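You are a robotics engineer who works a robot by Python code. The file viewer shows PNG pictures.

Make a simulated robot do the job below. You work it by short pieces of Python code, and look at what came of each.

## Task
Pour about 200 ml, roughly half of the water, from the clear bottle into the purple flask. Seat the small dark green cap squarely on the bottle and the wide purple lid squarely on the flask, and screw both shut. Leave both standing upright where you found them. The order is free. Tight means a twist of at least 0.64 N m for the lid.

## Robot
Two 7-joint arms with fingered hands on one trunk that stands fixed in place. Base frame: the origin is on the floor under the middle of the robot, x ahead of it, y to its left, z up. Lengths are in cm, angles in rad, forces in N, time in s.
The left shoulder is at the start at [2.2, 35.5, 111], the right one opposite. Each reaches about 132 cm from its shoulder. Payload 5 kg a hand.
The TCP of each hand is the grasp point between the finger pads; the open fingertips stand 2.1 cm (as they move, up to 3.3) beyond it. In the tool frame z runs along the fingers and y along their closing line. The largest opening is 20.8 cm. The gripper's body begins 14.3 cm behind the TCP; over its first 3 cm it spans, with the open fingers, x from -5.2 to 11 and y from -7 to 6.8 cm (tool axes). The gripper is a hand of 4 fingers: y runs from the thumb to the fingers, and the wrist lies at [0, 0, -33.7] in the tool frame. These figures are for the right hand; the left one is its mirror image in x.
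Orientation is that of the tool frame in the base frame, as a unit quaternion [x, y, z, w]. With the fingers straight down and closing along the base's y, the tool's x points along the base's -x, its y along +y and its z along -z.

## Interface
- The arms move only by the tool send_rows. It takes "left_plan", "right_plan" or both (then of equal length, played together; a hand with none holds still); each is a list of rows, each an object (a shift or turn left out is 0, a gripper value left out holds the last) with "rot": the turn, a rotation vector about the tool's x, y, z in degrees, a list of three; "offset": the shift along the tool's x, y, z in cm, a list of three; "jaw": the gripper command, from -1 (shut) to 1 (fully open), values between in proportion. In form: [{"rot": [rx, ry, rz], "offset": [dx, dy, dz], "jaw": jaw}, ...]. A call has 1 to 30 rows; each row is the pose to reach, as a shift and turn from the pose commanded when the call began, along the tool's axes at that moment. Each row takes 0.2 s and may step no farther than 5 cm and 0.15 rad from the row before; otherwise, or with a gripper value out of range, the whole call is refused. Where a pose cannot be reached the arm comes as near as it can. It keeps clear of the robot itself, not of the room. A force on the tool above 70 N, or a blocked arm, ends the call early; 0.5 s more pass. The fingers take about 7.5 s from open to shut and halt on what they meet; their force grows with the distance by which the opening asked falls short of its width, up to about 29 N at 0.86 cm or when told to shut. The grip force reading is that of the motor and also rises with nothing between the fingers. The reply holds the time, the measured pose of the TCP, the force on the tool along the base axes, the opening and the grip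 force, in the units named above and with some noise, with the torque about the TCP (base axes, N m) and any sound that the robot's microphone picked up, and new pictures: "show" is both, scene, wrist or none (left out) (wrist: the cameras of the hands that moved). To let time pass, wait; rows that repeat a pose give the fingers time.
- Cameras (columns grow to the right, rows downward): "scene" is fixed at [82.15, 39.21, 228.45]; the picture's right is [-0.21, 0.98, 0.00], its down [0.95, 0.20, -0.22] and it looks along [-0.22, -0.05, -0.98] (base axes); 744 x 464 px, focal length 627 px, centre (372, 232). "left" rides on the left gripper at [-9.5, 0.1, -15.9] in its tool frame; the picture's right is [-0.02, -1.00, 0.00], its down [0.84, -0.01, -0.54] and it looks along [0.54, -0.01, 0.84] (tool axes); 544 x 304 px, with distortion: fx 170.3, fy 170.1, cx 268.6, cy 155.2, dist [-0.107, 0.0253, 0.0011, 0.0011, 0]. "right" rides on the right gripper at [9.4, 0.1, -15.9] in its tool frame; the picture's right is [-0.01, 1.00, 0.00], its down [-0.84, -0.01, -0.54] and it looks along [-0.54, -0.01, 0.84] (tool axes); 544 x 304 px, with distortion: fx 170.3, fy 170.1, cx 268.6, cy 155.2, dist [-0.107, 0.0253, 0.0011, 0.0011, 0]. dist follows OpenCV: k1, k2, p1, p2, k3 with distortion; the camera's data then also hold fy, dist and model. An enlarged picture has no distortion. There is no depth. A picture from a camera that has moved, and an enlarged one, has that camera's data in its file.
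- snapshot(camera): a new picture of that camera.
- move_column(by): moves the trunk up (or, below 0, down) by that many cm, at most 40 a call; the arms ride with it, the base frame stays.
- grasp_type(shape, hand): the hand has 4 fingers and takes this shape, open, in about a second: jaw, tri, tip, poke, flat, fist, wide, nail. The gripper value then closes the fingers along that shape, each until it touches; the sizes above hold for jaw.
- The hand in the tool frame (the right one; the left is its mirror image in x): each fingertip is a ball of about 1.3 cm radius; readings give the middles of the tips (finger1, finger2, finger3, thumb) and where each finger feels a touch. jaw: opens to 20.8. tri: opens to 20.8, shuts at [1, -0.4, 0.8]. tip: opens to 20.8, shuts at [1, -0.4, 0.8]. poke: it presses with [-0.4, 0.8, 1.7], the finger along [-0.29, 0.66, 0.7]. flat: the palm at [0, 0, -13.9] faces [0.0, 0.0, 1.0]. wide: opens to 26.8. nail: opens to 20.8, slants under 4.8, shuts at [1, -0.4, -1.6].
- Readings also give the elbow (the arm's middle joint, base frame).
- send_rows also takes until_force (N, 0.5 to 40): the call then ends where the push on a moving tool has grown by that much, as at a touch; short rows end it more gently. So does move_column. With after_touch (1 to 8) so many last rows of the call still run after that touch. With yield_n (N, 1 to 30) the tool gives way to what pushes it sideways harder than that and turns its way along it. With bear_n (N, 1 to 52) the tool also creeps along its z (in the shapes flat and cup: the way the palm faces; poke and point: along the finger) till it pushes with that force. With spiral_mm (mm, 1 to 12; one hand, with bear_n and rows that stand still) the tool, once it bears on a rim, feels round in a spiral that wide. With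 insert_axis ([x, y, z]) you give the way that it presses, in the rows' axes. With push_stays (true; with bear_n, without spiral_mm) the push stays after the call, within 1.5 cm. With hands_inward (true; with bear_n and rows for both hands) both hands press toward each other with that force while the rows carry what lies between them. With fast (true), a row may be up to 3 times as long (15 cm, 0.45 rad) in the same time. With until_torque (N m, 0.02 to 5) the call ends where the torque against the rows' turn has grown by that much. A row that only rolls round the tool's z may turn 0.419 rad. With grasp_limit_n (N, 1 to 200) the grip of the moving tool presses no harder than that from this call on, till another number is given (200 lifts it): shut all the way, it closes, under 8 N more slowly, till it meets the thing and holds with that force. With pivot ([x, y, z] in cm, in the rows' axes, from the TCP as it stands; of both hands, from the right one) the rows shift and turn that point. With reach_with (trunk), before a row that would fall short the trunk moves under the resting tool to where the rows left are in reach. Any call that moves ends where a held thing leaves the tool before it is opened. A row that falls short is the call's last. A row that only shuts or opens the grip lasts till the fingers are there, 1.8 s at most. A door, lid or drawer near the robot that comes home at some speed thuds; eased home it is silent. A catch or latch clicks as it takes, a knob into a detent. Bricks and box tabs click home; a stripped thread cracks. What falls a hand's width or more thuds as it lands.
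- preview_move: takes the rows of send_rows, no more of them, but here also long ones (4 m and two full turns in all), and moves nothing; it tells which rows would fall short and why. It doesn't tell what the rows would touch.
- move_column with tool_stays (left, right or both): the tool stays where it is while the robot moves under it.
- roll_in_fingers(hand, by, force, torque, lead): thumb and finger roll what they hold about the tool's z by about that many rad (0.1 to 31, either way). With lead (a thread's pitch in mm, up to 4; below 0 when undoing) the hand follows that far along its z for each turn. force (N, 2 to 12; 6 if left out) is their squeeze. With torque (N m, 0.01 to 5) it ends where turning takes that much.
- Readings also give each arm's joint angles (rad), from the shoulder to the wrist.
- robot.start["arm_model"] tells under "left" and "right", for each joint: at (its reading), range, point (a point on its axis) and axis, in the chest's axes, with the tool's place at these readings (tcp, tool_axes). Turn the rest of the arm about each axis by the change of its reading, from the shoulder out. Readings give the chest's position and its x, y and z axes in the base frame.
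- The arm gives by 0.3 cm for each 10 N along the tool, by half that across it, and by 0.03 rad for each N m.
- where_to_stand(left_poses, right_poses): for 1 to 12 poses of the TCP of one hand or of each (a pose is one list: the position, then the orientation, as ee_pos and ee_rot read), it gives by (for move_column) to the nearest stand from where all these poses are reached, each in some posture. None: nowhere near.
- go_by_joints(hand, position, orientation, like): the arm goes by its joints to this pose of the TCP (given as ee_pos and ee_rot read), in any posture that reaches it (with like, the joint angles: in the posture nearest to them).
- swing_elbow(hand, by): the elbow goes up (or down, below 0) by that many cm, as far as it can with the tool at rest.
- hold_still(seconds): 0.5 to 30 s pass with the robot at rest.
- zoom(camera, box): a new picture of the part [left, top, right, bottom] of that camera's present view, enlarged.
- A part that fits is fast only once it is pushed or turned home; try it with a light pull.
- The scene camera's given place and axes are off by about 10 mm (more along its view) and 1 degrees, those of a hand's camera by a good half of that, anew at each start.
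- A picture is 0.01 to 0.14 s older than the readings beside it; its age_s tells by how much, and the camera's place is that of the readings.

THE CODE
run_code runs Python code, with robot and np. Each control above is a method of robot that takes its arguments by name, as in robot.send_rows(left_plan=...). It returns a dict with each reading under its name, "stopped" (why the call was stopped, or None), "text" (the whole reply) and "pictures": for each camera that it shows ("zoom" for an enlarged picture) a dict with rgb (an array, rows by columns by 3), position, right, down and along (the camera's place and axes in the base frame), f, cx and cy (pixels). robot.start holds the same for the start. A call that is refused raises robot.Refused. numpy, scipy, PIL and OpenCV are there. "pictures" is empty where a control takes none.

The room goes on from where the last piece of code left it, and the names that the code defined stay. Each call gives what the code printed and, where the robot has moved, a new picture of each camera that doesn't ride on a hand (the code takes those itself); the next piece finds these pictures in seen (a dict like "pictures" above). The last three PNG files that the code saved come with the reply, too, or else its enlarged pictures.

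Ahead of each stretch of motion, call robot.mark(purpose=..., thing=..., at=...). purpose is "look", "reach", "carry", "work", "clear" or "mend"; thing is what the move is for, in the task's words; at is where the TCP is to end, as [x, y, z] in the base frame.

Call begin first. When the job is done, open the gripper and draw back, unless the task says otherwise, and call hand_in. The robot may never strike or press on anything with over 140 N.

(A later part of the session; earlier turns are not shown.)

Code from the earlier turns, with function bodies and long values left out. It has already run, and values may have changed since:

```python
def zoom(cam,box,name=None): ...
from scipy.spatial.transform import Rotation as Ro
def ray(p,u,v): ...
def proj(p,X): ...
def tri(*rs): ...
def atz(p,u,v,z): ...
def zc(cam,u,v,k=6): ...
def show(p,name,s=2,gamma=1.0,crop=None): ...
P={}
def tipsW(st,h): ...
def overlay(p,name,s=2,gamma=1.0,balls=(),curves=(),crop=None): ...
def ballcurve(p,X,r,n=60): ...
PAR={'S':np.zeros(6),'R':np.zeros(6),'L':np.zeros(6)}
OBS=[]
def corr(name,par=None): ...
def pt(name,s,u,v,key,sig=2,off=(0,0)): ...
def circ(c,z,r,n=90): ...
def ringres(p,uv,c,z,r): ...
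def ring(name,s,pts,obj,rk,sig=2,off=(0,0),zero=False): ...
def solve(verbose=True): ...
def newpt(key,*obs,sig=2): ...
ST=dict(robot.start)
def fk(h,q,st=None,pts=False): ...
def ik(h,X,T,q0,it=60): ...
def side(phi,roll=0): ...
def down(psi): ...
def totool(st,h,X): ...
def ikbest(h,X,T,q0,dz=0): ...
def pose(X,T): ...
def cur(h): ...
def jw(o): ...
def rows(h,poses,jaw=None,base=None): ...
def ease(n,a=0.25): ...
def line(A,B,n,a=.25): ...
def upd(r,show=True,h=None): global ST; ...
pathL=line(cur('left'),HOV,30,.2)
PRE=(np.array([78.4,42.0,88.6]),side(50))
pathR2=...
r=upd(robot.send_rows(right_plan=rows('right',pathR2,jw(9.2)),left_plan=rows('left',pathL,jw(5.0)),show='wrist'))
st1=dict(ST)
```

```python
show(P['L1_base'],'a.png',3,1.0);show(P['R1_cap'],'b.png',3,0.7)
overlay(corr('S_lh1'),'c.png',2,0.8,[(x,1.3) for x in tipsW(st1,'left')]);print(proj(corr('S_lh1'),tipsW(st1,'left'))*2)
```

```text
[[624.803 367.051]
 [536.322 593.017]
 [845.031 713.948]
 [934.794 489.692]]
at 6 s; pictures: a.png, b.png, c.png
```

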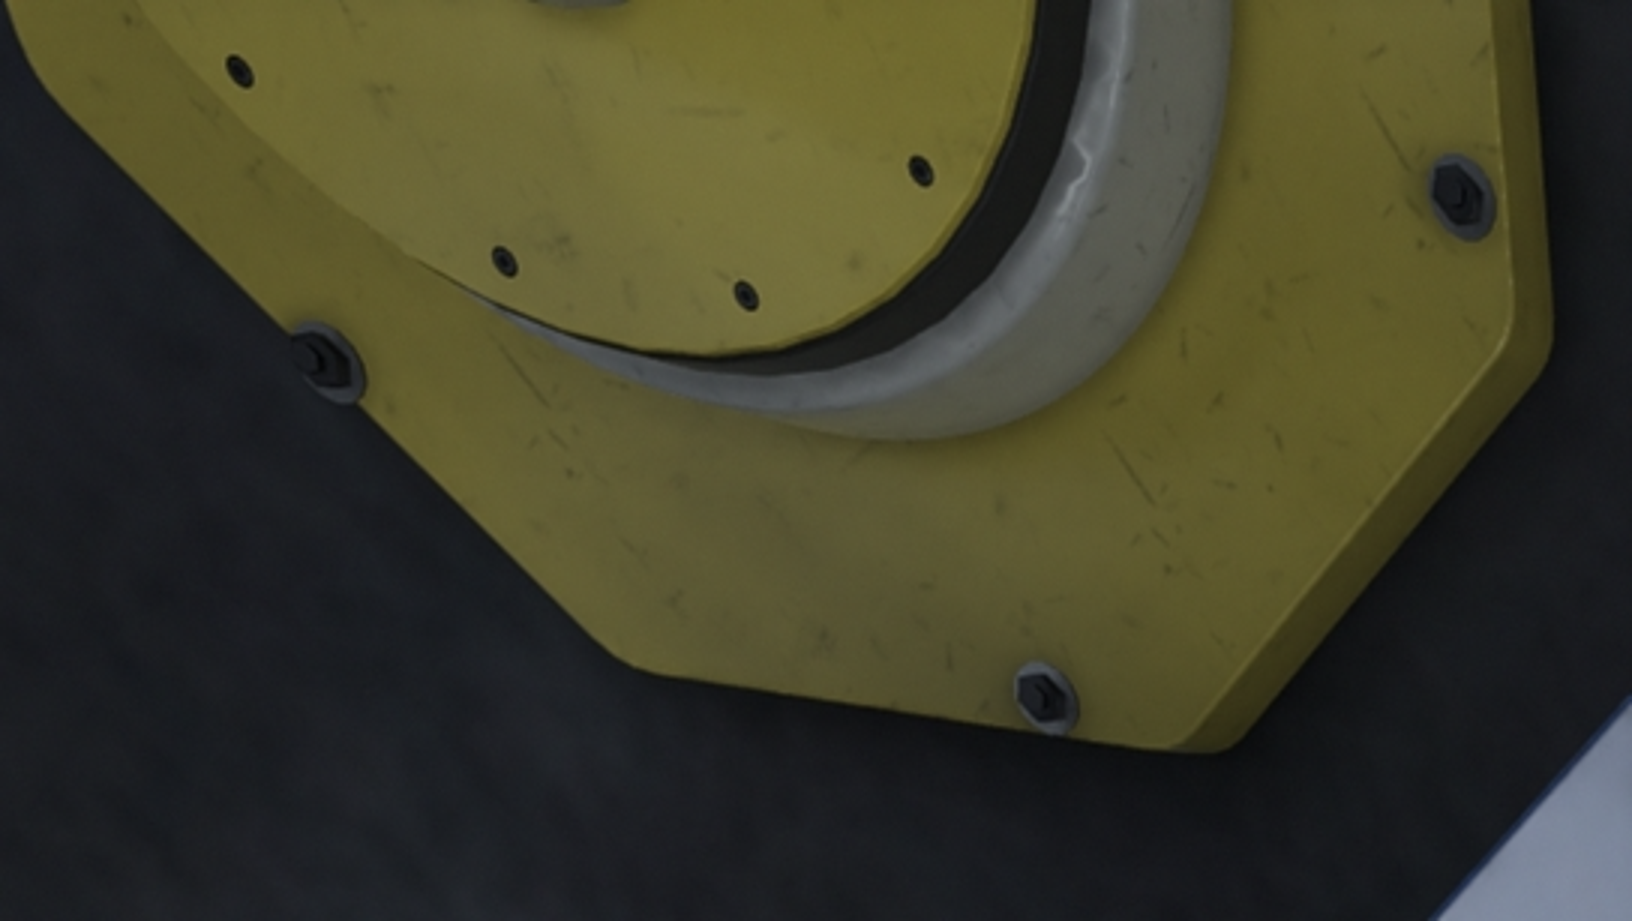

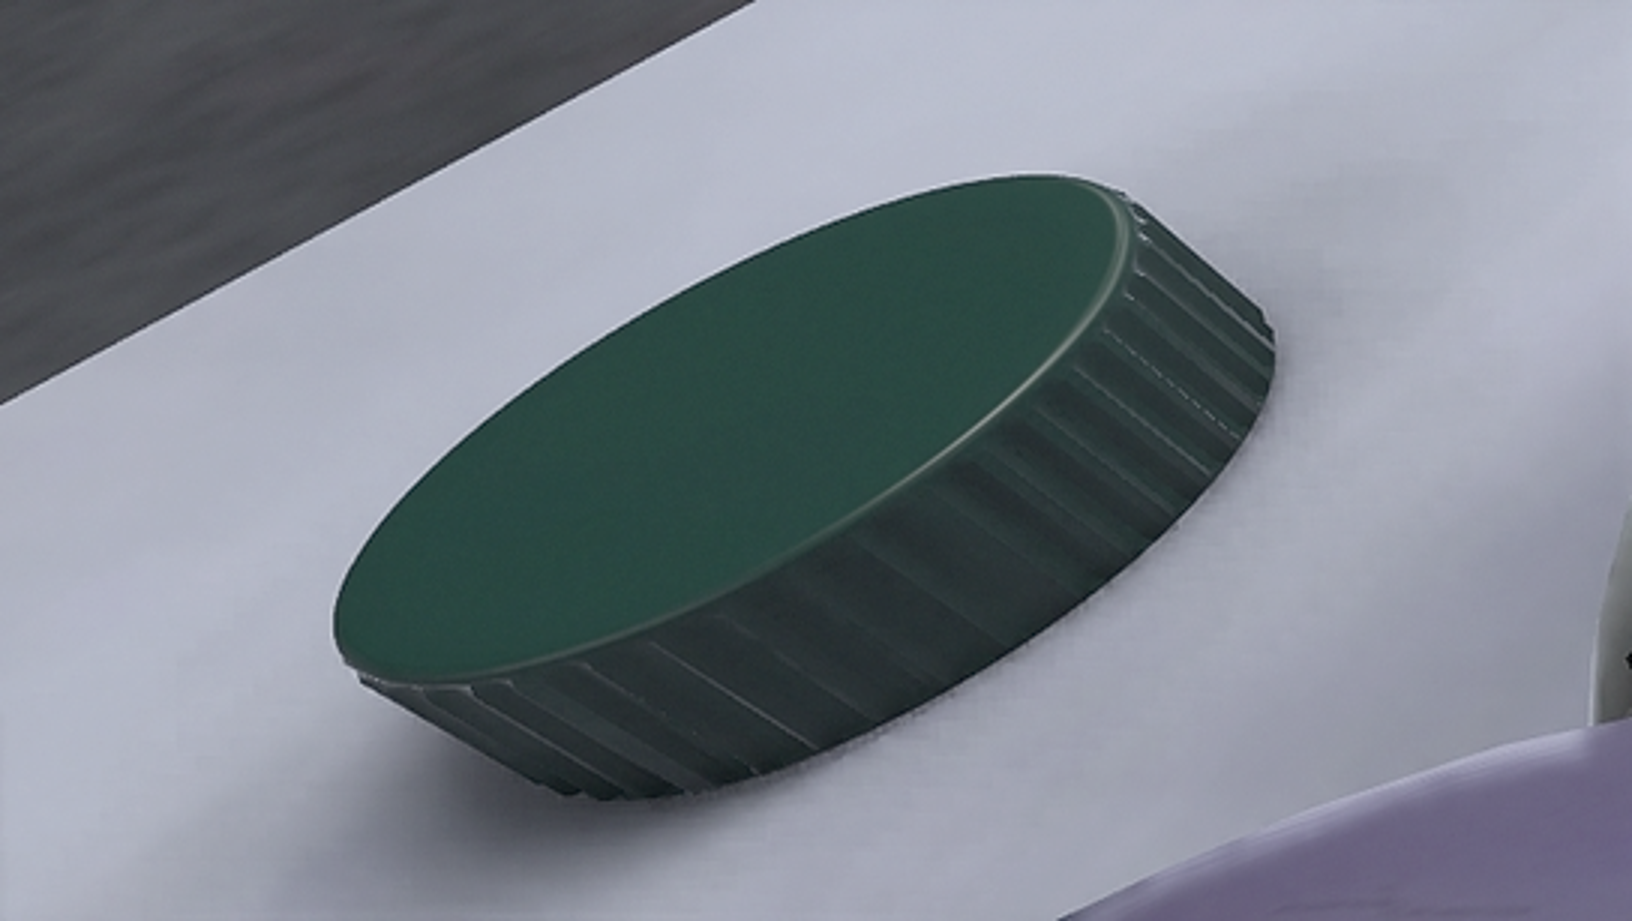

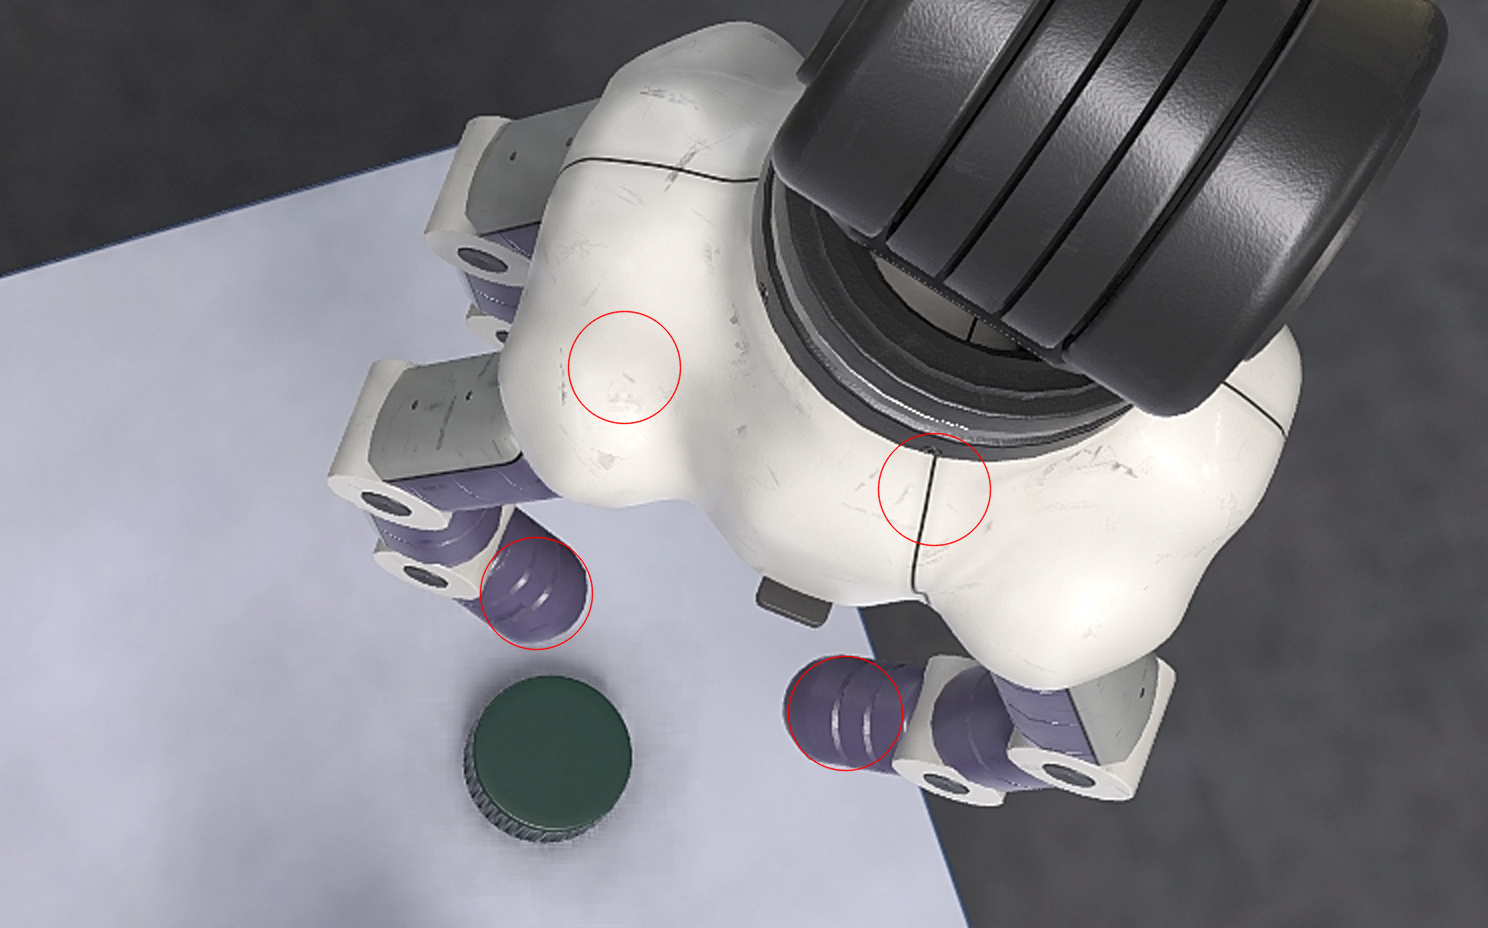

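```python
def corr(name,par=None):
    par=par or PAR
    p=P[name];c=par[name[0]];k='_'+name.split('_')[0]
    if k in par: c=c+par[k]
    M=np.stack([p['right'],p['down'],p['along']],1)
    q=dict(p);q['position']=p['position']+M@c[:3]
    M2=M@Ro.from_rotvec(np.radians(c[3:])).as_matrix()
    q['right'],q['down'],q['along']=M2.T
    return q
def view(k):
    PAR['_'+k]=np.zeros(6);OBS.append(('prior'+k,lambda par,C:par['_'+k]/[.07,.07,.07,.1,.1,.1]))
for k in ('R0','R1','L0','L1'): view(k)
def sil(name,s,pts,obj,rk,sig=2):
    def f(par,C):
        p=C(name);out=[]
        for u,v in pts:
            o,d=ray(p,u/s,v/s);w=par[obj]-o[:2];n=np.linalg.norm(d[:2])
            dist=abs(w[0]*d[1]-w[1]*d[0])/n;t=(w@d[:2])/n/n
            out.append((dist-par[rk][1])*p['f']*s/(t*(d@p['along']))/sig)
        return np.array(out)
    OBS.append((name+':sil'+rk,f))
# drop the doubtful foot outline of the flask
i=[k for k,(l,_) in enumerate(OBS) if l=='S_fl:flB'][0];OBS.pop(i)
i=[k for k,(l,_) in enumerate(OBS) if l=='R0_fl:flB'][0];OBS.pop(i)
for k,uv in (('b0',(240,71)),('b1',(505,261)),('b2',(747,295)),('b3',(921,171))): pt('L1_base',3,*uv,k,3)
pt('L1_base',3,1038,693,'B1',5);pt('L1_base',3,1456,194,'B2',5)
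pt('R1_bot',3,1003,766,'m1',4);pt('R1_bot',3,640,697,'m2',4)
ring('L1_cap',3,[(663,497),(820,338),(978,497),(820,660)],'cap','capT')
ring('R1_cap',3,[(333,625),(1040,175),(700,280),(500,410),(1135,235),(440,684),(850,530)],'cap','capT',sig=5)
ring('R1_cap',3,[(880,725),(1100,587),(700,792)],'cap','capT',sig=6,zero=True)
ring('L1_fl',3,[(674,527),(778,465),(880,528),(778,594)],'fl','flT')
ring('L1_fl',3,[(782,257)],'fl','flB');sil('L1_fl',3,[(707,150),(868,150),(691,250),(878,260)],'fl','flB')
ring('R1_fl',3,[(366,124),(560,111),(800,119),(943,144)],'fl','flT',sig=3)
sil('R1_fl',3,[(430,244),(500,372),(975,238),(1012,345)],'fl','flT',3)
ring('R1_fl',3,[(790,798),(950,778),(1100,733)],'fl','flB',sig=3);sil('R1_fl',3,[(740,917),(1208,798),(665,787),(1175,700)],'fl','flB',3)
sil('R1_bot',3,[(671,460),(706,720),(876,460),(877,740)],'bot','botB');ring('R1_bot',3,[(800,872)],'bot','botB',zero=True,sig=3)
sil('R1_botT',3,[(629,810),(1001,790)],'bot','botB');ring('R1_botT',3,[(790,840)],'bot','botB')
sil('R1_botT',3,[(646,160),(661,295),(899,150),(905,295)],'bot','botT');ring('R1_botT',3,[(770,133)],'bot','botT')
ring('R1_botT',3,[(790,427)],'bot','botS');sil('R1_botT',3,[(645,430),(938,423)],'bot','botS');sil('R1_botT',3,[(643,315),(923,311)],'bot','botR')
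pt('R1_botT',3,783,311,lambda par:np.r_[par['bot'],par['zt'][0]+par['botR'][0]],3)
ring('L1_fl',3,[(803,776),(914,776),(858,746),(860,806)],'bot','botR',sig=3)
PAR['wat']=np.array([12.5,3.2]);ring('R1_bot',3,[(775,582),(780,524),(687,556)],'bot','wat',sig=3)
tR=tipsW(st1,'right');tL=tipsW(st1,'left')
pt('S_rh1',2,603,579,tR[0],3);pt('S_rh1',2,816,412,tR[3],3)
pt('S_lh1',2,535,587,tL[1],5);pt('S_lh1',2,839,711,tL[2],5)
for X,uv in zip(tR,[(494,622),(525,511),(630,364),(613,473)]): pt('L1_fl',3,*uv,X,4)
newpt('j1',('S_rh1',2,521,556),('R1_bot',3,1346,566),('L1_fl',3,409,655))
newpt('j2',('S_rh1',2,787,327),('R1_bot',3,480,590),('L1_fl',3,531,455))
solve()
pS=corr('S_rh1')
for nm,u,v,zz in [('base',582,140,92.5),('kn',757,203,92.7),('knlow',748,232,87),('dip',787,327,92.7),('diplow',806,331,87),('tip',816,412,91.5),('palm',603,85,91),('palm',560,20,91),('b2',403,277,92.5),('kn2',427,466,92.7),('dip2',521,556,92.7),('tip2',603,579,91.5),('nail2',621,610,91.5),('nail',851,422,91.5),('knedge',757,171,91.5),('knedge',789,203,91.5)]:
    print(nm,totool(st1,'right',atz(pS,u/2,v/2,zz)))
pS=corr('S_bot')
WH=np.array([atz(pS,u/2,v/2,85.2) for u,v in [(612,745),(567,607),(590,562),(925,464),(968,487),(1009,627)]]);print(WH)
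print([tri(ray(pS,a/2,b/2),ray(corr('R1_botT'),c/3,d/3)) for a,b,c,d in [(757,798,1060,515),(515,880,1290,490)]])
print(tri(ray(corr('S_rh1'),1010/2,908/2),ray(corr('R1_botT'),1030/3,25/3)))
```

```text
S [ 0.637  0.416  0.518 -0.748 -0.39  -0.361] +- [0.17 0.14 0.16 0.06 0.08 0.07]
R [-0.375  0.366 -1.268 -0.199 -0.07   0.033] +- [0.08 0.08 0.08 0.1  0.1  0.11]
L [ 0.462 -0.256  0.255 -0.163  0.587 -0.344] +- [0.1  0.1  0.1  0.09 0.11 0.12]
b1 [14.009 -7.971 16.296] +- [0.16 0.2  0.39]
b2 [16.145  0.067 16.296] +- [0.15 0.18 0.39]
b3 [14.001  8.077 16.296] +- [0.15 0.16 0.39]
b4 [ 8.112 13.958 16.296] +- [0.16 0.16 0.39]
b5 [ 0.085 16.111 16.296] +- [0.18 0.17 0.39]
b6 [-7.981 13.962 16.296] +- [0.21 0.2  0.39]
b7 [-13.847   8.1    16.296] +- [0.22 0.21 0.39]
b0 [  8.12  -13.868  16.296] +- [0.18 0.22 0.39]
B1 [27.403 -1.178  5.65 ] +- [0.16 0.22 0.62]
B2 [14.759 23.112  5.293] +- [0.18 0.17 0.64]
m1 [94.223 52.282 76.347] +- [0.09 0.09 0.15]
m2 [84.906 69.406 76.318] +- [0.09 0.1  0.16]
org [89.378 54.317 86.064] +- [0.11 0.11 0.24]
txtN [92.145 56.658 95.166] +- [0.12 0.12 0.23]
zt [76.287] +- [0.1]
bot [84.581 54.683] +- [0.06 0.06]
fl [67.972 54.324] +- [0.05 0.05]
cap [51.755 56.915] +- [0.05 0.06]
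lid [70.988 21.894] +- [0.06 0.05]
capT [1.844 2.173] +- [0.04 0.01]
lidT [2.628 3.274] +- [0.1  0.01]
flT [23.652  2.978] +- [0.06 0.01]
flB [15.683  3.714] +- [0.06 0.02]
botB [15.271  3.307] +- [0.06 0.02]
botT [24.575  1.888] +- [0.07 0.02]
botR [22.518  2.186] +- [0.07 0.02]
botS [20.901  2.356] +- [0.07 0.02]
wat [11.764  3.193] +- [0.09 0.09]
j1 [83.238 35.328 92.886] +- [0.09 0.06 0.09]
j2 [71.52  44.3   92.869] +- [0.06 0.07 0.08]
[('R0_tips:k', 2.9), ('R0_tips:k', 2.6), ('R0_tips:k', 3.0), ('S_fl:flB', 8.7), ('R0_bot:botB', 2.2), ('L1_fl:silflB', 2.7), ('S_rh1:k', 2.0)]
base [  3.924  -4.932 -14.389]
kn [ 4.149 -9.183 -7.587]
knlow [-1.551 -8.633 -7.16 ]
dip [ 4.157 -6.9   -2.656]
diplow [-1.54  -7.934 -2.134]
tip [ 2.963 -5.728  0.901]
palm [  2.425  -7.25  -15.905]
palm [  2.417  -7.53  -19.353]
b2 [  3.905   4.737 -14.443]
kn2 [ 4.114  8.738 -7.449]
dip2 [ 4.129  7.871 -2.056]
tip2 [2.941 5.743 0.809]
nail2 [2.944 5.928 2.286]
nail [ 2.968 -6.644  2.15 ]
knedge [  2.948 -10.17   -8.75 ]
knedge [  2.954 -10.398  -6.806]
[[92.59  55.182 85.2  ]
 [90.396 53.916 85.2  ]
 [89.531 54.173 85.2  ]
 [86.529 59.829 85.2  ]
 [86.761 60.672 85.2  ]
 [89.025 61.852 85.2  ]]
[(array([92.171, 56.631, 95.456]), [0.0, 0.0]), (array([94.379, 52.757, 95.941]), [0.14, 0.14])]
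(array([ 91.811,  56.775, 102.993]), [0.24, 0.24])
at 6 s; pictures: none, as the robot has not moved
```

```python
def handpts(op):
    t=op/2+1.3;d=t-5.85;out=[]
    for sg,kn,dip in ((-1,(9.25,-7.55),(7.0,-2.6)),(-1,(8.8,-7.4),(8.0,-2.1)),(1,(8.8,-7.4),(8.0,-2.1))):
        ch=np.array([(4.85,-14.4),(kn[0]+.35*d,kn[1]),(dip[0]+.8*d,dip[1]),(t,0.9)])*[sg,1]
        for a,b,r in zip(ch[:-1],ch[1:],(1.55,1.4,1.4)):
            for s in np.linspace(0,1,8): out.append([*(a+(b-a)*s),r])
    for sg in (-1,1):
        for zz in np.linspace(-20,-16,4): out.append([sg*5.6,zz,2])
    return np.array(out)
def segd(Pn,a,b):
    t=np.clip((Pn-a)@(b-a)/((b-a)@(b-a)),0,1);return np.linalg.norm(Pn-a-np.outer(t,b-a),axis=1)
def clear(xy,phi,op,bot=None):
    bot=PAR['bot'] if bot is None else bot
    T=side(phi);H=handpts(op);W=np.array(xy)[:2]+np.outer(H[:,0],T[:2,1])+np.outer(H[:,1],T[:2,2])
    cf=(np.linalg.norm(W-PAR['fl'],axis=1)-H[:,2]-3.75).min();cb=(np.linalg.norm(W-bot,axis=1)-H[:,2]-3.31).min()
    cw=min((segd(W,a[:2],b[:2])-H[:,2]).min() for a,b in zip(WH[:-1],WH[1:]))
    return np.array([cf,cb,cw])
for phi in (48,50,52,54,56,58,60):
    xy=PAR['bot']-0.7*side(phi)[:2,2]
    print(phi,clear(xy,phi,9.1),clear(xy,phi,6.6))
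phi=55
T=side(phi);G=PAR['bot']-0.7*T[:2,2]
for back in range(0,14):
    best=max(((clear(G-back*T[:2,2]+l*T[:2,1],p,9.1).min(),l,p) for l in np.arange(-1,5,.1) for p in [phi]))
    print(back,np.round(best,2),clear(G-back*T[:2,2],phi,9.1))
```

```text
48 [-1.207  1.143  1.854] [-0.884 -0.106  1.394]
50 [-1.08   1.143  1.665] [-0.735 -0.106  1.235]
52 [-1.035  1.143  1.474] [-0.659 -0.106  1.076]
54 [-0.934  1.143  1.28 ] [-0.532 -0.106  0.916]
56 [-0.779  1.143  1.084] [-0.36  -0.106  0.755]
58 [-0.577  1.143  0.887] [-0.146 -0.106  0.595]
60 [-0.332  1.143  0.687] [ 0.104 -0.106  0.434]
0 [ 0.08  1.   55.  ] [-0.863  1.143  1.183]
1 [ 0.01  1.2  55.  ] [-1.111  1.194  2.131]
2 [ 0.17  1.3  55.  ] [-1.128  1.411  3.08 ]
3 [ 0.46  1.5  55.  ] [-0.911  1.776  4.033]
4 [ 0.94  1.6  55.  ] [-0.492  2.266  5.   ]
5 [ 1.57  1.8  55.  ] [-0.106  2.857  5.976]
6 [ 2.14  2.2  55.  ] [0.045 3.528 6.957]
7 [ 2.78  2.7  55.  ] [0.186 4.26  7.943]
8 [ 3.51  3.2  55.  ] [0.338 5.04  8.931]
9 [ 4.3  3.9 55. ] [0.601 5.857 9.921]
10 [ 5.18  4.5  55.  ] [ 1.017  6.703 10.913]
11 [ 5.89  4.9  55.  ] [ 1.557  7.573 11.906]
12 [ 6.29  4.9  55.  ] [ 2.141  8.461 12.9  ]
13 [ 6.76  4.9  55.  ] [ 2.723  9.363 13.895]
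at 6 s; pictures: none, as the robot has not moved
```

```python
print(tri(ray(corr('S_bot'),603/2,559/2),ray(corr('R1_bot'),891/3,567/3)),tri(ray(corr('S_bot'),603/2,559/2),ray(corr('R1_bot'),891/3,583/3)))
zw=85.9
pS=corr('S_bot');WH=np.array([atz(pS,u/2,v/2,zw) for u,v in [(612,745),(567,607),(590,562),(925,464),(968,487),(1009,627)]])
wl=WH[4]-WH[1];RW=np.linalg.norm(wl)/2;wl/=2*RW;wa=np.array([wl[1],-wl[0],0]);WC=(WH[4]+WH[1])/2
print(WC,RW,wa,[((w-WC)@wa,(w-WC)@wl) for w in WH])
t=np.linspace(0,2*np.pi,80)
cur_=[WC+d*wa+r*(np.outer(np.cos(t),wl)+np.outer(np.sin(t),[0,0,1])) for d,r in ((0,RW),(-0.62,3.2),(2.5,RW))]
P['R1_w']=zoom('right',[228,85,298,140])
overlay(corr('R1_w'),'a.png',3,0.6,curves=cur_);overlay(pS,'b.png',2,0.6,curves=cur_)
def prof(name,s,pts,obj):
    p=corr(name);out=[]
    for u,v in pts:
        o,d=ray(p,u/s,v/s);w=PAR[obj]-o[:2];n=np.linalg.norm(d[:2]);t=(w@d[:2])/n/n
        out.append((o[2]+t*d[2]-PAR['zt'][0],abs(w[0]*d[1]-w[1]*d[0])/n))
    return np.array(out)
print(prof('R1_botT',3,[(906,323),(938,423),(963,510),(985,595),(997,650),(1001,690),(1001,790),(662,325),(645,430),(631,520),(619,610),(615,670),(617,720),(629,810)],'bot'))
print(prof('R1_fl',3,[(1041,370),(1030,385),(1080,455),(1108,495),(1125,540),(1173,690),(483,396),(522,410),(527,500),(533,550),(548,595),(660,785)],'fl'))
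```

```text
(array([89.345, 54.29 , 86.428]), [0.03, 0.03]) (array([89.385, 54.351, 85.765]), [0.02, 0.02])
[88.548 57.208 85.9  ] 3.816961252412043 [0.881 0.474 0.   ] [(np.float64(2.5190625104041566), np.float64(-3.7416737455007407)), (np.float64(-6.286944457464821e-15), np.float64(-3.8169612524120393)), (np.float64(-0.6370471020263936), np.float64(-3.1837024981162365)), (np.float64(-0.6008927082547935), np.float64(3.1878002705894963)), (np.float64(-6.1475534183369326e-15), np.float64(3.816961252412046)), (np.float64(2.5397160876283262), np.float64(3.783730910552499))]
[[22.349  1.902]
 [20.993  2.366]
 [19.751  2.745]
 [18.477  3.092]
 [17.62   3.288]
 [16.979  3.351]
 [15.305  3.337]
 [22.37   1.91 ]
 [20.976  2.345]
 [19.72   2.729]
 [18.406  3.098]
 [17.491  3.288]
 [16.699  3.361]
 [15.201  3.352]]
[[20.706  3.277]
 [20.504  3.056]
 [19.461  3.427]
 [18.832  3.643]
 [18.111  3.679]
 [15.501  3.67 ]
 [20.751  3.26 ]
 [20.562  2.967]
 [19.501  3.402]
 [18.891  3.621]
 [18.312  3.729]
 [15.502  3.724]]
at 6 s; pictures: a.png, b.png
```

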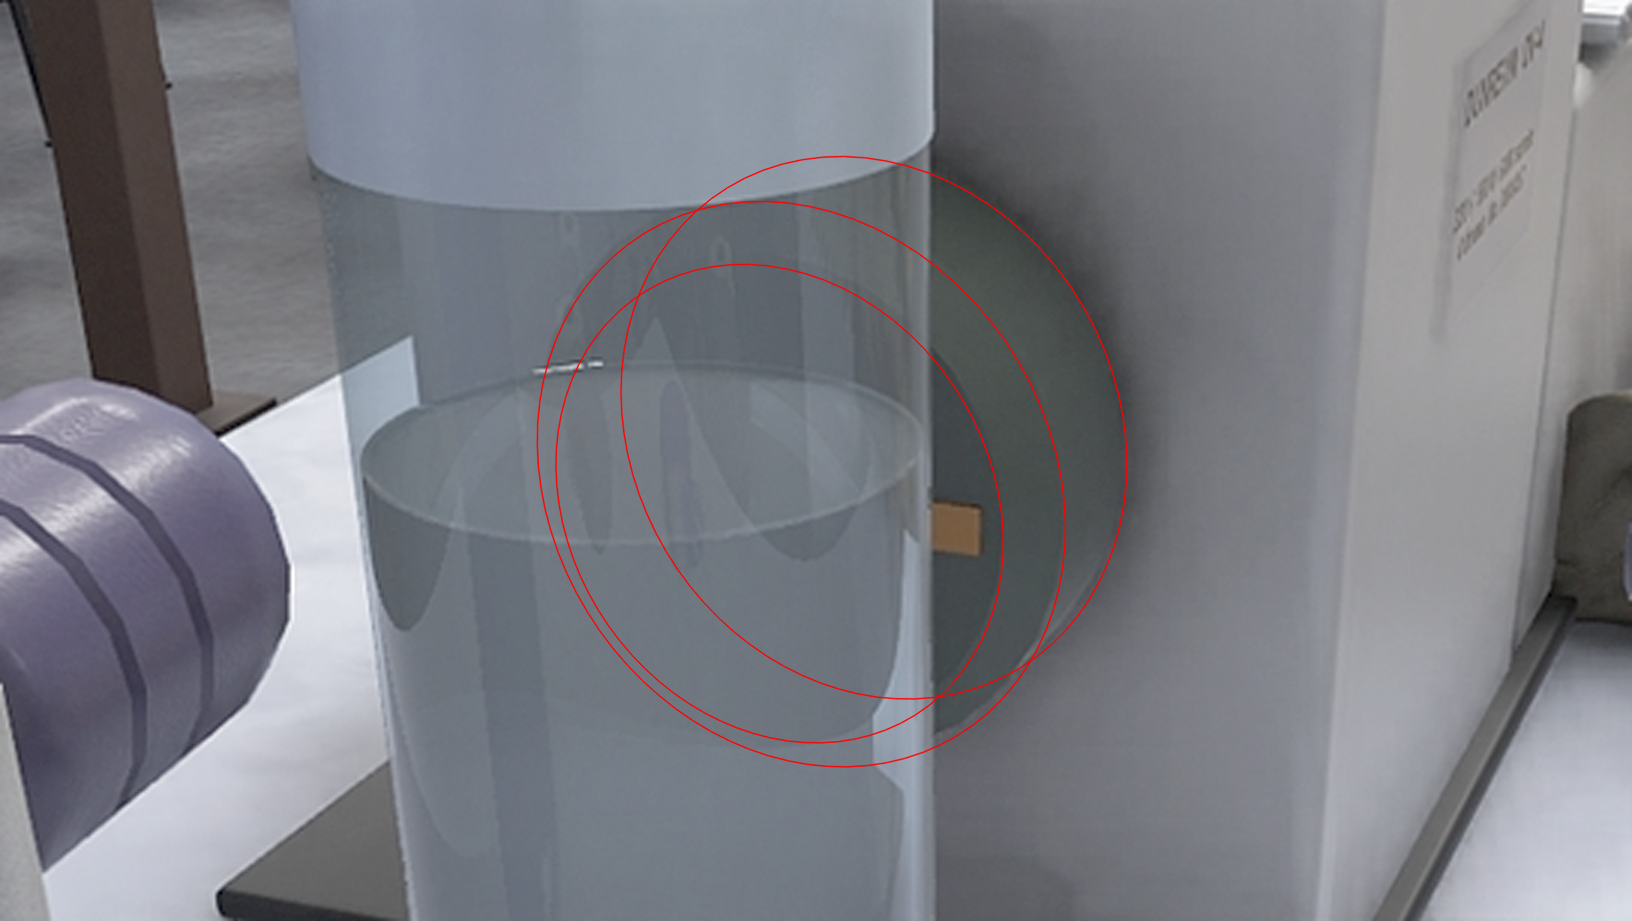

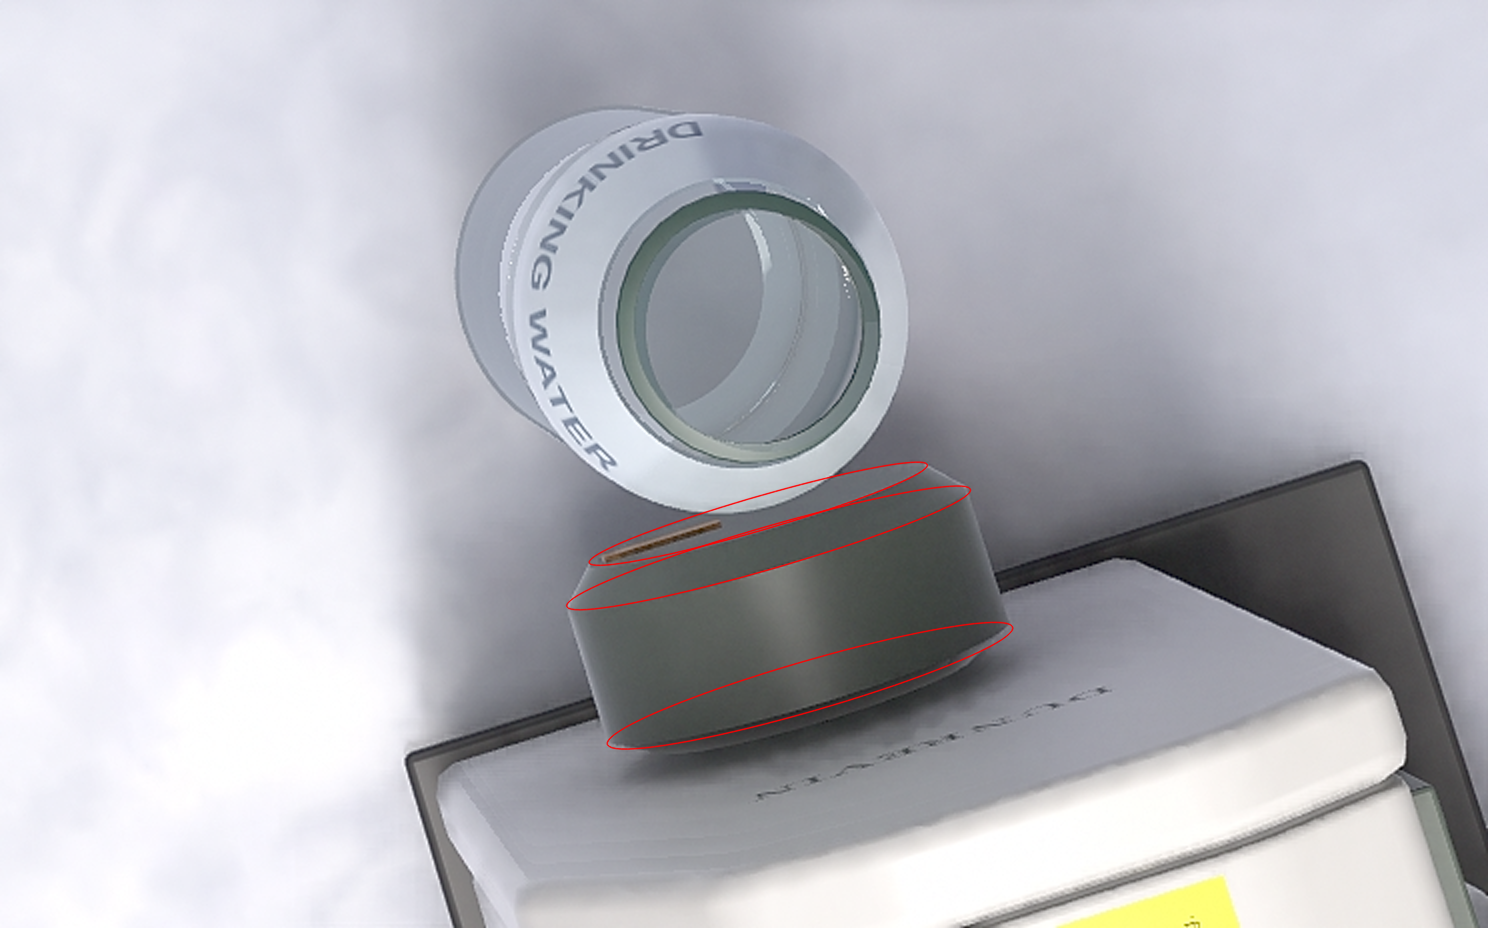

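```python
WC[2]=86.05;ZT=PAR['zt'][0]
def hand3(op):
    t=op/2+1.3;d=t-5.85;out=[]
    for x,sg,kn,dip in ((2.9,-1,(9.2,-7.58),(6.95,-2.6)),(-2.9,-1,(8.75,-7.35),(7.95,-2.1)),(2.9,1,(8.75,-7.35),(7.95,-2.1)),(-2.9,1,(8.75,-7.35),(7.95,-2.1))):
        ch=np.array([(4.85,-14.4),(kn[0]+.3*d,kn[1]),(dip[0]+.8*d,dip[1]),(t,0.88)])*[sg,1]
        for a,b,r in zip(ch[:-1],ch[1:],(1.48,1.35,1.33)):
            for s in np.linspace(0,1,10): out.append([x,*(a+(b-a)*s),r])
        out.append([x,sg*(t+0.3),1.9,0.5]);out.append([x,sg*(t+1.0),1.3,0.5])
    for sg in (-1,1):
        for x in (-3,3):
            for zz in np.linspace(-20,-16,4): out.append([x,sg*5.5,zz,2])
    return np.array(out)
def polyd(Q,poly): 
    poly=np.array(poly,float);return np.min([segd(Q,a,b) for a,b in zip(poly[:-1],poly[1:])],0)
FLP=[(0,3.73),(18.5,3.73),(19.5,3.42),(20.7,3.27),(21,3.0),(23.65,3.0),(23.65,0)]
BOP=[(0,0),(0,3.32),(17.3,3.32),(19.7,2.74),(22.35,1.9),(22.5,2.19),(22.7,1.89),(24.58,1.89),(24.58,0)]
def clear3(X,T,op,bot=None):
    bot=PAR['bot'] if bot is None else bot
    H=hand3(op);W=X+H[:,:3]@T.T;r=H[:,3]
    cf=(polyd(np.c_[W[:,2]-ZT,np.linalg.norm(W[:,:2]-PAR['fl'],axis=1)],FLP)-r).min()
    cb=(polyd(np.c_[W[:,2]-ZT,np.linalg.norm(W[:,:2]-bot,axis=1)],BOP)-r).min()
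    D=W-WC;a=D@wa;cw=(polyd(np.c_[a,np.linalg.norm(D-np.outer(a,wa),axis=1)],[(-.63,0),(-.63,3.2),(0,3.82),(2.8,3.82),(2.8,9)])-r).min()
    cw2=(polyd(np.c_[a,np.linalg.norm(D-np.outer(a,wa),axis=1)],[(-.63,0),(-.63,3.82),(2.8,3.82),(2.8,9)])-r).min()
    return np.array([cf,cb,cw,cw2]).round(2)
def gpose(phi,pitch,h,e=0.0,c=None):
    c=PAR['bot'] if c is None else c
    T=side(phi)@Ro.from_euler('y',-pitch,degrees=True).as_matrix()
    return np.r_[c,ZT+h]-(0.88-e)*T[:,2],T
for pitch in (0,10):
  for h in (9.75,14.2,14.8):
    for phi in (62,66,70,74):
      for e in (0,0.3):
        g=gpose(phi,pitch,h,e);print(pitch,h,phi,e,clear3(*g,8.0),clear3(*g,6.55))
```

```text
0 9.75 62 0 [0.26 0.65 1.14 0.74] [ 0.48 -0.08  0.99  0.6 ]
0 9.75 62 0.3 [0.25 0.66 0.86 0.49] [ 0.47 -0.07  0.72  0.35]
0 9.75 66 0 [0.94 0.65 0.8  0.43] [ 1.15 -0.08  0.68  0.32]
0 9.75 66 0.3 [0.88 0.66 0.52 0.19] [ 1.09 -0.07  0.42  0.06]
0 9.75 70 0 [1.69 0.65 0.46 0.13] [ 1.89 -0.08  0.38  0.04]
0 9.75 70 0.3 [ 1.59  0.66  0.19 -0.1 ] [ 1.79 -0.07  0.12 -0.23]
0 9.75 74 0 [ 2.48  0.65  0.13 -0.15] [ 2.68 -0.07  0.1  -0.25]
0 9.75 74 0.3 [ 2.35  0.66 -0.14 -0.35] [ 2.55 -0.07 -0.16 -0.51]
0 14.2 62 0 [0.26 0.65 0.64 0.29] [ 0.48 -0.08  0.52  0.09]
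0 14.2 62 0.3 [0.25 0.66 0.37 0.01] [ 0.47 -0.07  0.23 -0.2 ]
0 14.2 66 0 [ 0.94  0.65  0.26 -0.06] [ 1.15 -0.08  0.18 -0.22]
0 14.2 66 0.3 [ 0.88  0.66 -0.01 -0.34] [ 1.09 -0.07 -0.1  -0.47]
0 14.2 70 0 [ 1.69  0.65 -0.12 -0.41] [ 1.89 -0.08 -0.15 -0.45]
0 14.2 70 0.3 [ 1.59  0.66 -0.36 -0.69] [ 1.79 -0.07 -0.43 -0.54]
0 14.2 74 0 [ 2.48  0.65 -0.48 -0.76] [ 2.68 -0.07 -0.47 -0.54]
0 14.2 74 0.3 [ 2.35  0.66 -0.63 -1.02] [ 2.55 -0.07 -0.59 -0.75]
0 14.8 62 0 [0.26 0.65 0.82 0.45] [ 0.48 -0.08  0.7   0.26]
0 14.8 62 0.3 [0.25 0.66 0.57 0.18] [ 0.47 -0.07  0.42 -0.01]
0 14.8 66 0 [0.94 0.65 0.46 0.12] [ 1.15 -0.08  0.38 -0.06]
0 14.8 66 0.3 [ 0.88  0.66  0.22 -0.15] [ 1.09 -0.07  0.1  -0.31]
0 14.8 70 0 [ 1.69  0.65  0.11 -0.21] [ 1.89 -0.08  0.06 -0.37]
0 14.8 70 0.3 [ 1.59  0.66 -0.1  -0.47] [ 1.79 -0.07 -0.21 -0.47]
0 14.8 74 0 [ 2.48  0.65 -0.2  -0.53] [ 2.68 -0.07 -0.25 -0.49]
0 14.8 74 0.3 [ 2.35  0.66 -0.45 -0.76] [ 2.55 -0.07 -0.48 -0.74]
10 9.75 62 0 [0.26 0.67 0.66 0.31] [ 0.48 -0.05  0.46  0.14]
10 9.75 62 0.3 [0.28 0.65 0.37 0.06] [ 0.5  -0.07  0.17 -0.15]
10 9.75 66 0 [0.83 0.67 0.32 0.01] [ 1.04 -0.05  0.15 -0.15]
10 9.75 66 0.3 [ 0.8   0.65  0.04 -0.22] [ 1.02 -0.07 -0.14 -0.44]
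10 9.75 70 0 [ 1.49  0.67 -0.01 -0.26] [ 1.7  -0.05 -0.15 -0.43]
10 9.75 70 0.3 [ 1.42  0.65 -0.29 -0.46] [ 1.63 -0.07 -0.43 -0.72]
10 9.75 74 0 [ 2.21  0.67 -0.33 -0.5 ] [ 2.41 -0.05 -0.43 -0.71]
10 9.75 74 0.3 [ 2.1   0.65 -0.61 -0.7 ] [ 2.31 -0.07 -0.55 -0.99]
10 14.2 62 0 [0.26 0.67 1.11 0.73] [ 0.48 -0.05  0.98  0.58]
10 14.2 62 0.3 [0.28 0.65 0.81 0.48] [ 0.5  -0.07  0.68  0.28]
10 14.2 66 0 [0.83 0.67 0.72 0.4 ] [ 1.04 -0.05  0.65  0.25]
10 14.2 66 0.3 [0.8  0.65 0.43 0.14] [ 1.02 -0.07  0.35 -0.03]
10 14.2 70 0 [1.49 0.67 0.34 0.08] [ 1.7  -0.05  0.32 -0.05]
10 14.2 70 0.3 [ 1.42  0.65  0.04 -0.22] [ 1.63 -0.07  0.02 -0.28]
10 14.2 74 0 [ 2.21  0.67 -0.04 -0.27] [ 2.41 -0.05 -0.01 -0.28]
10 14.2 74 0.3 [ 2.1   0.65 -0.34 -0.57] [ 2.31 -0.07 -0.31 -0.49]
10 14.8 62 0 [0.37 0.67 1.25 0.92] [ 0.57 -0.05  1.14  0.71]
10 14.8 62 0.3 [0.37 0.65 0.96 0.64] [ 0.58 -0.07  0.85  0.41]
10 14.8 66 0 [0.91 0.67 0.88 0.6 ] [ 1.12 -0.05  0.82  0.38]
10 14.8 66 0.3 [0.87 0.65 0.59 0.3 ] [ 1.08 -0.07  0.52  0.08]
10 14.8 70 0 [1.55 0.67 0.51 0.26] [ 1.76 -0.05  0.5   0.06]
10 14.8 70 0.3 [ 1.47  0.65  0.23 -0.03] [ 1.68 -0.07  0.2  -0.23]
10 14.8 74 0 [ 2.27  0.67  0.15 -0.07] [ 2.46 -0.05  0.18 -0.25]
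10 14.8 74 0.3 [ 2.15  0.65 -0.13 -0.36] [ 2.35 -0.07 -0.11 -0.49]
at 6 s; pictures: none, as the robot has not moved
```

```python
GP=gpose(64.7,10,14.1,0.05)
print(GP[0],clear3(*GP,8.1),clear3(*GP,6.55))
a_=side(64.7)[:,2];r_=side(64.7)[:,1]
for back in np.arange(0,8,1.):
    best=max(((clear3(GP[0]-back*a_+l*r_,GP[1],8.1)[:3].min(),l) for l in np.arange(-1,3,.1)))
    print(back,np.round(best,2),clear3(GP[0]-back*a_,GP[1],8.1))
MID=(GP[0]-3.5*a_+0.2*r_,GP[1])
A=cur('right');rv=Ro.from_matrix(A[1].T@MID[1]).as_rotvec()
C1=GP[0]-8*a_+0.6*r_
path=[((1-s)**2*A[0]+2*s*(1-s)*C1+s*s*MID[0],A[1]@Ro.from_rotvec(rv*(1-(1-s)**2)).as_matrix()) for s in ease(14,.3)]
q=np.array(ST['right_joint angles'])
for X,T in path+[GP]:
    q,e=ik('right',X,T,q);print(X.round(1),clear3(X,T,8.1),q.round(2),fk('right',q,pts=True)[2][3].round(0))
print(robot.preview_move(right_plan=rows('right',path+[GP,(GP[0]+[0,0,12],GP[1]),([77,48,105],side(60,-88)@Ro.from_euler('y',-10,degrees=True).as_matrix()),(GP[0]+[0,0,12],GP[1]),GP]))['text'])
```

```text
[84.232 53.944 90.531] [0.61 0.72 0.79 0.46] [ 0.85 -0.05  0.68  0.29]
0.0 [0.62 0.1 ] [0.61 0.72 0.79 0.46]
1.0 [ 0.72 -0.  ] [0.76 0.72 1.76 1.34]
2.0 [ 0.89 -0.  ] [1.06 0.89 2.73 2.3 ]
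3.0 [ 1.23 -0.  ] [1.5  1.23 3.71 3.27]
4.0 [ 1.71 -0.  ] [2.05 1.71 4.69 4.26]
5.0 [ 2.28 -0.  ] [2.28 2.31 5.67 5.24]
6.0 [2.78 0.3 ] [2.49 2.99 6.66 6.23]
7.0 [3.36 0.6 ] [2.81 3.73 7.64 7.23]
[78.6 42.  88.6] [ 4.72  8.06 14.7  14.3 ] [ 0.87 -0.09 -1.18  1.45 -0.22 -0.48  2.52] [ 41. -27.  79.]
[78.8 42.3 88.7] [ 4.6   7.76 14.25 13.85] [ 0.9  -0.08 -1.2   1.44 -0.18 -0.47  2.52] [ 42. -28.  80.]
[79.1 42.9 89. ] [ 4.41  7.28 13.51 13.1 ] [ 0.95 -0.08 -1.23  1.42 -0.11 -0.45  2.51] [ 44. -28.  82.]
[79.6 43.7 89.2] [ 4.15  6.62 12.49 12.08] [ 1.01 -0.07 -1.27  1.39 -0.02 -0.42  2.51] [ 46. -28.  85.]
[80.1 44.6 89.5] [ 3.84  5.84 11.31 10.9 ] [ 1.09 -0.07 -1.32  1.35  0.08 -0.39  2.5 ] [ 47. -28.  88.]
[80.6 45.5 89.8] [ 3.54  5.04 10.18  9.76] [ 1.15 -0.07 -1.37  1.31  0.17 -0.35  2.5 ] [ 49. -28.  91.]
[81.  46.4 90. ] [3.26 4.27 9.08 8.66] [ 1.21 -0.08 -1.42  1.27  0.25 -0.31  2.5 ] [ 49. -27.  93.]
[81.5 47.3 90.2] [3.01 3.53 8.03 7.6 ] [ 1.26 -0.1  -1.47  1.22  0.31 -0.27  2.5 ] [ 50. -27.  96.]
[81.9 48.2 90.4] [2.79 2.85 7.01 6.57] [ 1.31 -0.12 -1.51  1.18  0.37 -0.23  2.5 ] [ 51. -26.  98.]
[82.3 49.  90.5] [2.6  2.22 6.02 5.58] [ 1.34 -0.14 -1.55  1.14  0.41 -0.2   2.51] [ 51. -25.  99.]
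[82.6 49.8 90.5] [2.43 1.77 5.23 4.78] [ 1.36 -0.16 -1.57  1.1   0.44 -0.17  2.51] [ 51. -24. 100.]
[82.8 50.3 90.5] [2.2  1.48 4.67 4.23] [ 1.37 -0.17 -1.59  1.08  0.45 -0.16  2.52] [ 51. -23. 101.]
[82.9 50.6 90.5] [2.   1.33 4.34 3.9 ] [ 1.38 -0.18 -1.59  1.07  0.46 -0.15  2.52] [ 51. -23. 101.]
[82.9 50.7 90.5] [1.93 1.28 4.23 3.79] [ 1.38 -0.18 -1.59  1.06  0.46 -0.15  2.52] [ 51. -23. 101.]
[84.2 53.9 90.5] [0.61 0.72 0.79 0.46] [ 1.41 -0.27 -1.66  0.91  0.52 -0.08  2.53] [ 50. -18. 103.]
every row is in reach
right fingertips at the last pose, as now bent (base frame): [[90.1, 52.6, 93.2], [89.7, 51.7, 87.5], [79.1, 56.8, 87.5], [79.5, 57.7, 93.2]]
at 6 s; pictures: scene
```

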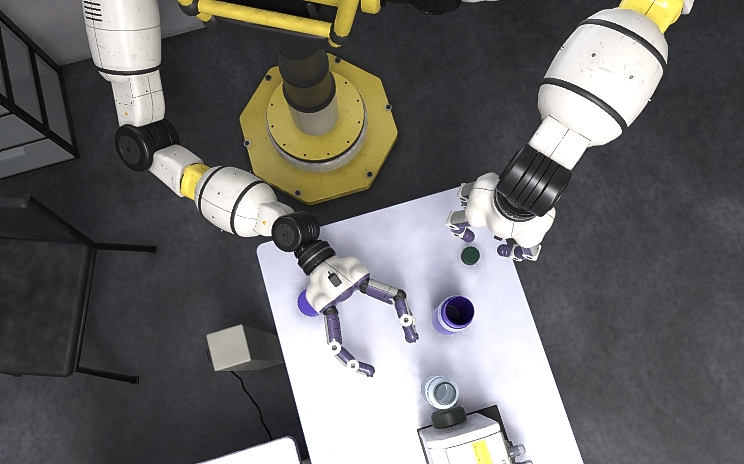

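```python
robot.mark(purpose='reach',thing='clear bottle',at=[float(v) for v in GP[0]])
r=upd(robot.send_rows(right_plan=rows('right',path,jw(8.2))),h='right')
st2=dict(ST);print(MID[0],Ro.from_matrix(MID[1].T@cur('right')[1]).as_rotvec(degrees=True))
P['S_rh2']=zoom('scene',[360,280,500,435]);P['R2_bot']=zoom('right',[195,0,345,200])
overlay(corr('S_rh2'),'a.png',2,0.8,[(x,1.3) for x in tipsW(st2,'right')])
def botcur(c=None,z0=None):
    c=PAR['bot'] if c is None else c
    return [circ(c,ZT+h,r) for h,r in ((0,3.31),(15.27,3.32),(22.52,2.19),(24.575,1.89))]
overlay(corr('R2_bot'),'b.png',3,0.8,curves=botcur()+[ballcurve(corr('R2_bot'),x,1.3) for x in tipsW(st2,'right')])
```

```text
time: 9.8
right_ee_pos: [82.98, 50.81, 90.58]
right_ee_rot: [0.648, 0.408, 0.546, -0.342]
right_wrist_force: [0.0, -0.2, -0.6]
right_torque: [-0.01, -0.01, 0.01]
right_opening: 8.17
right_gripper_force: 0.0
right_shape: jaw
right_fingertips: [[2.93, 5.34, 0.87], [-2.91, 5.33, 0.87], [-2.82, -5.33, 0.82], [2.84, -5.37, 0.78]]
right_joint angles: [1.363, -0.183, -1.576, 1.065, 0.449, -0.168, 2.508]
right_elbow: [50.36, -22.74, 100.85]
right joints allow a turn about the tool's z of: [1.745, -2.967]
chest position: [0.15, 0.12, 110.93]
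[82.917 50.694 90.531] [-0.436  0.151 -0.058]
at 10 s; pictures: scene, a.png, b.png
```

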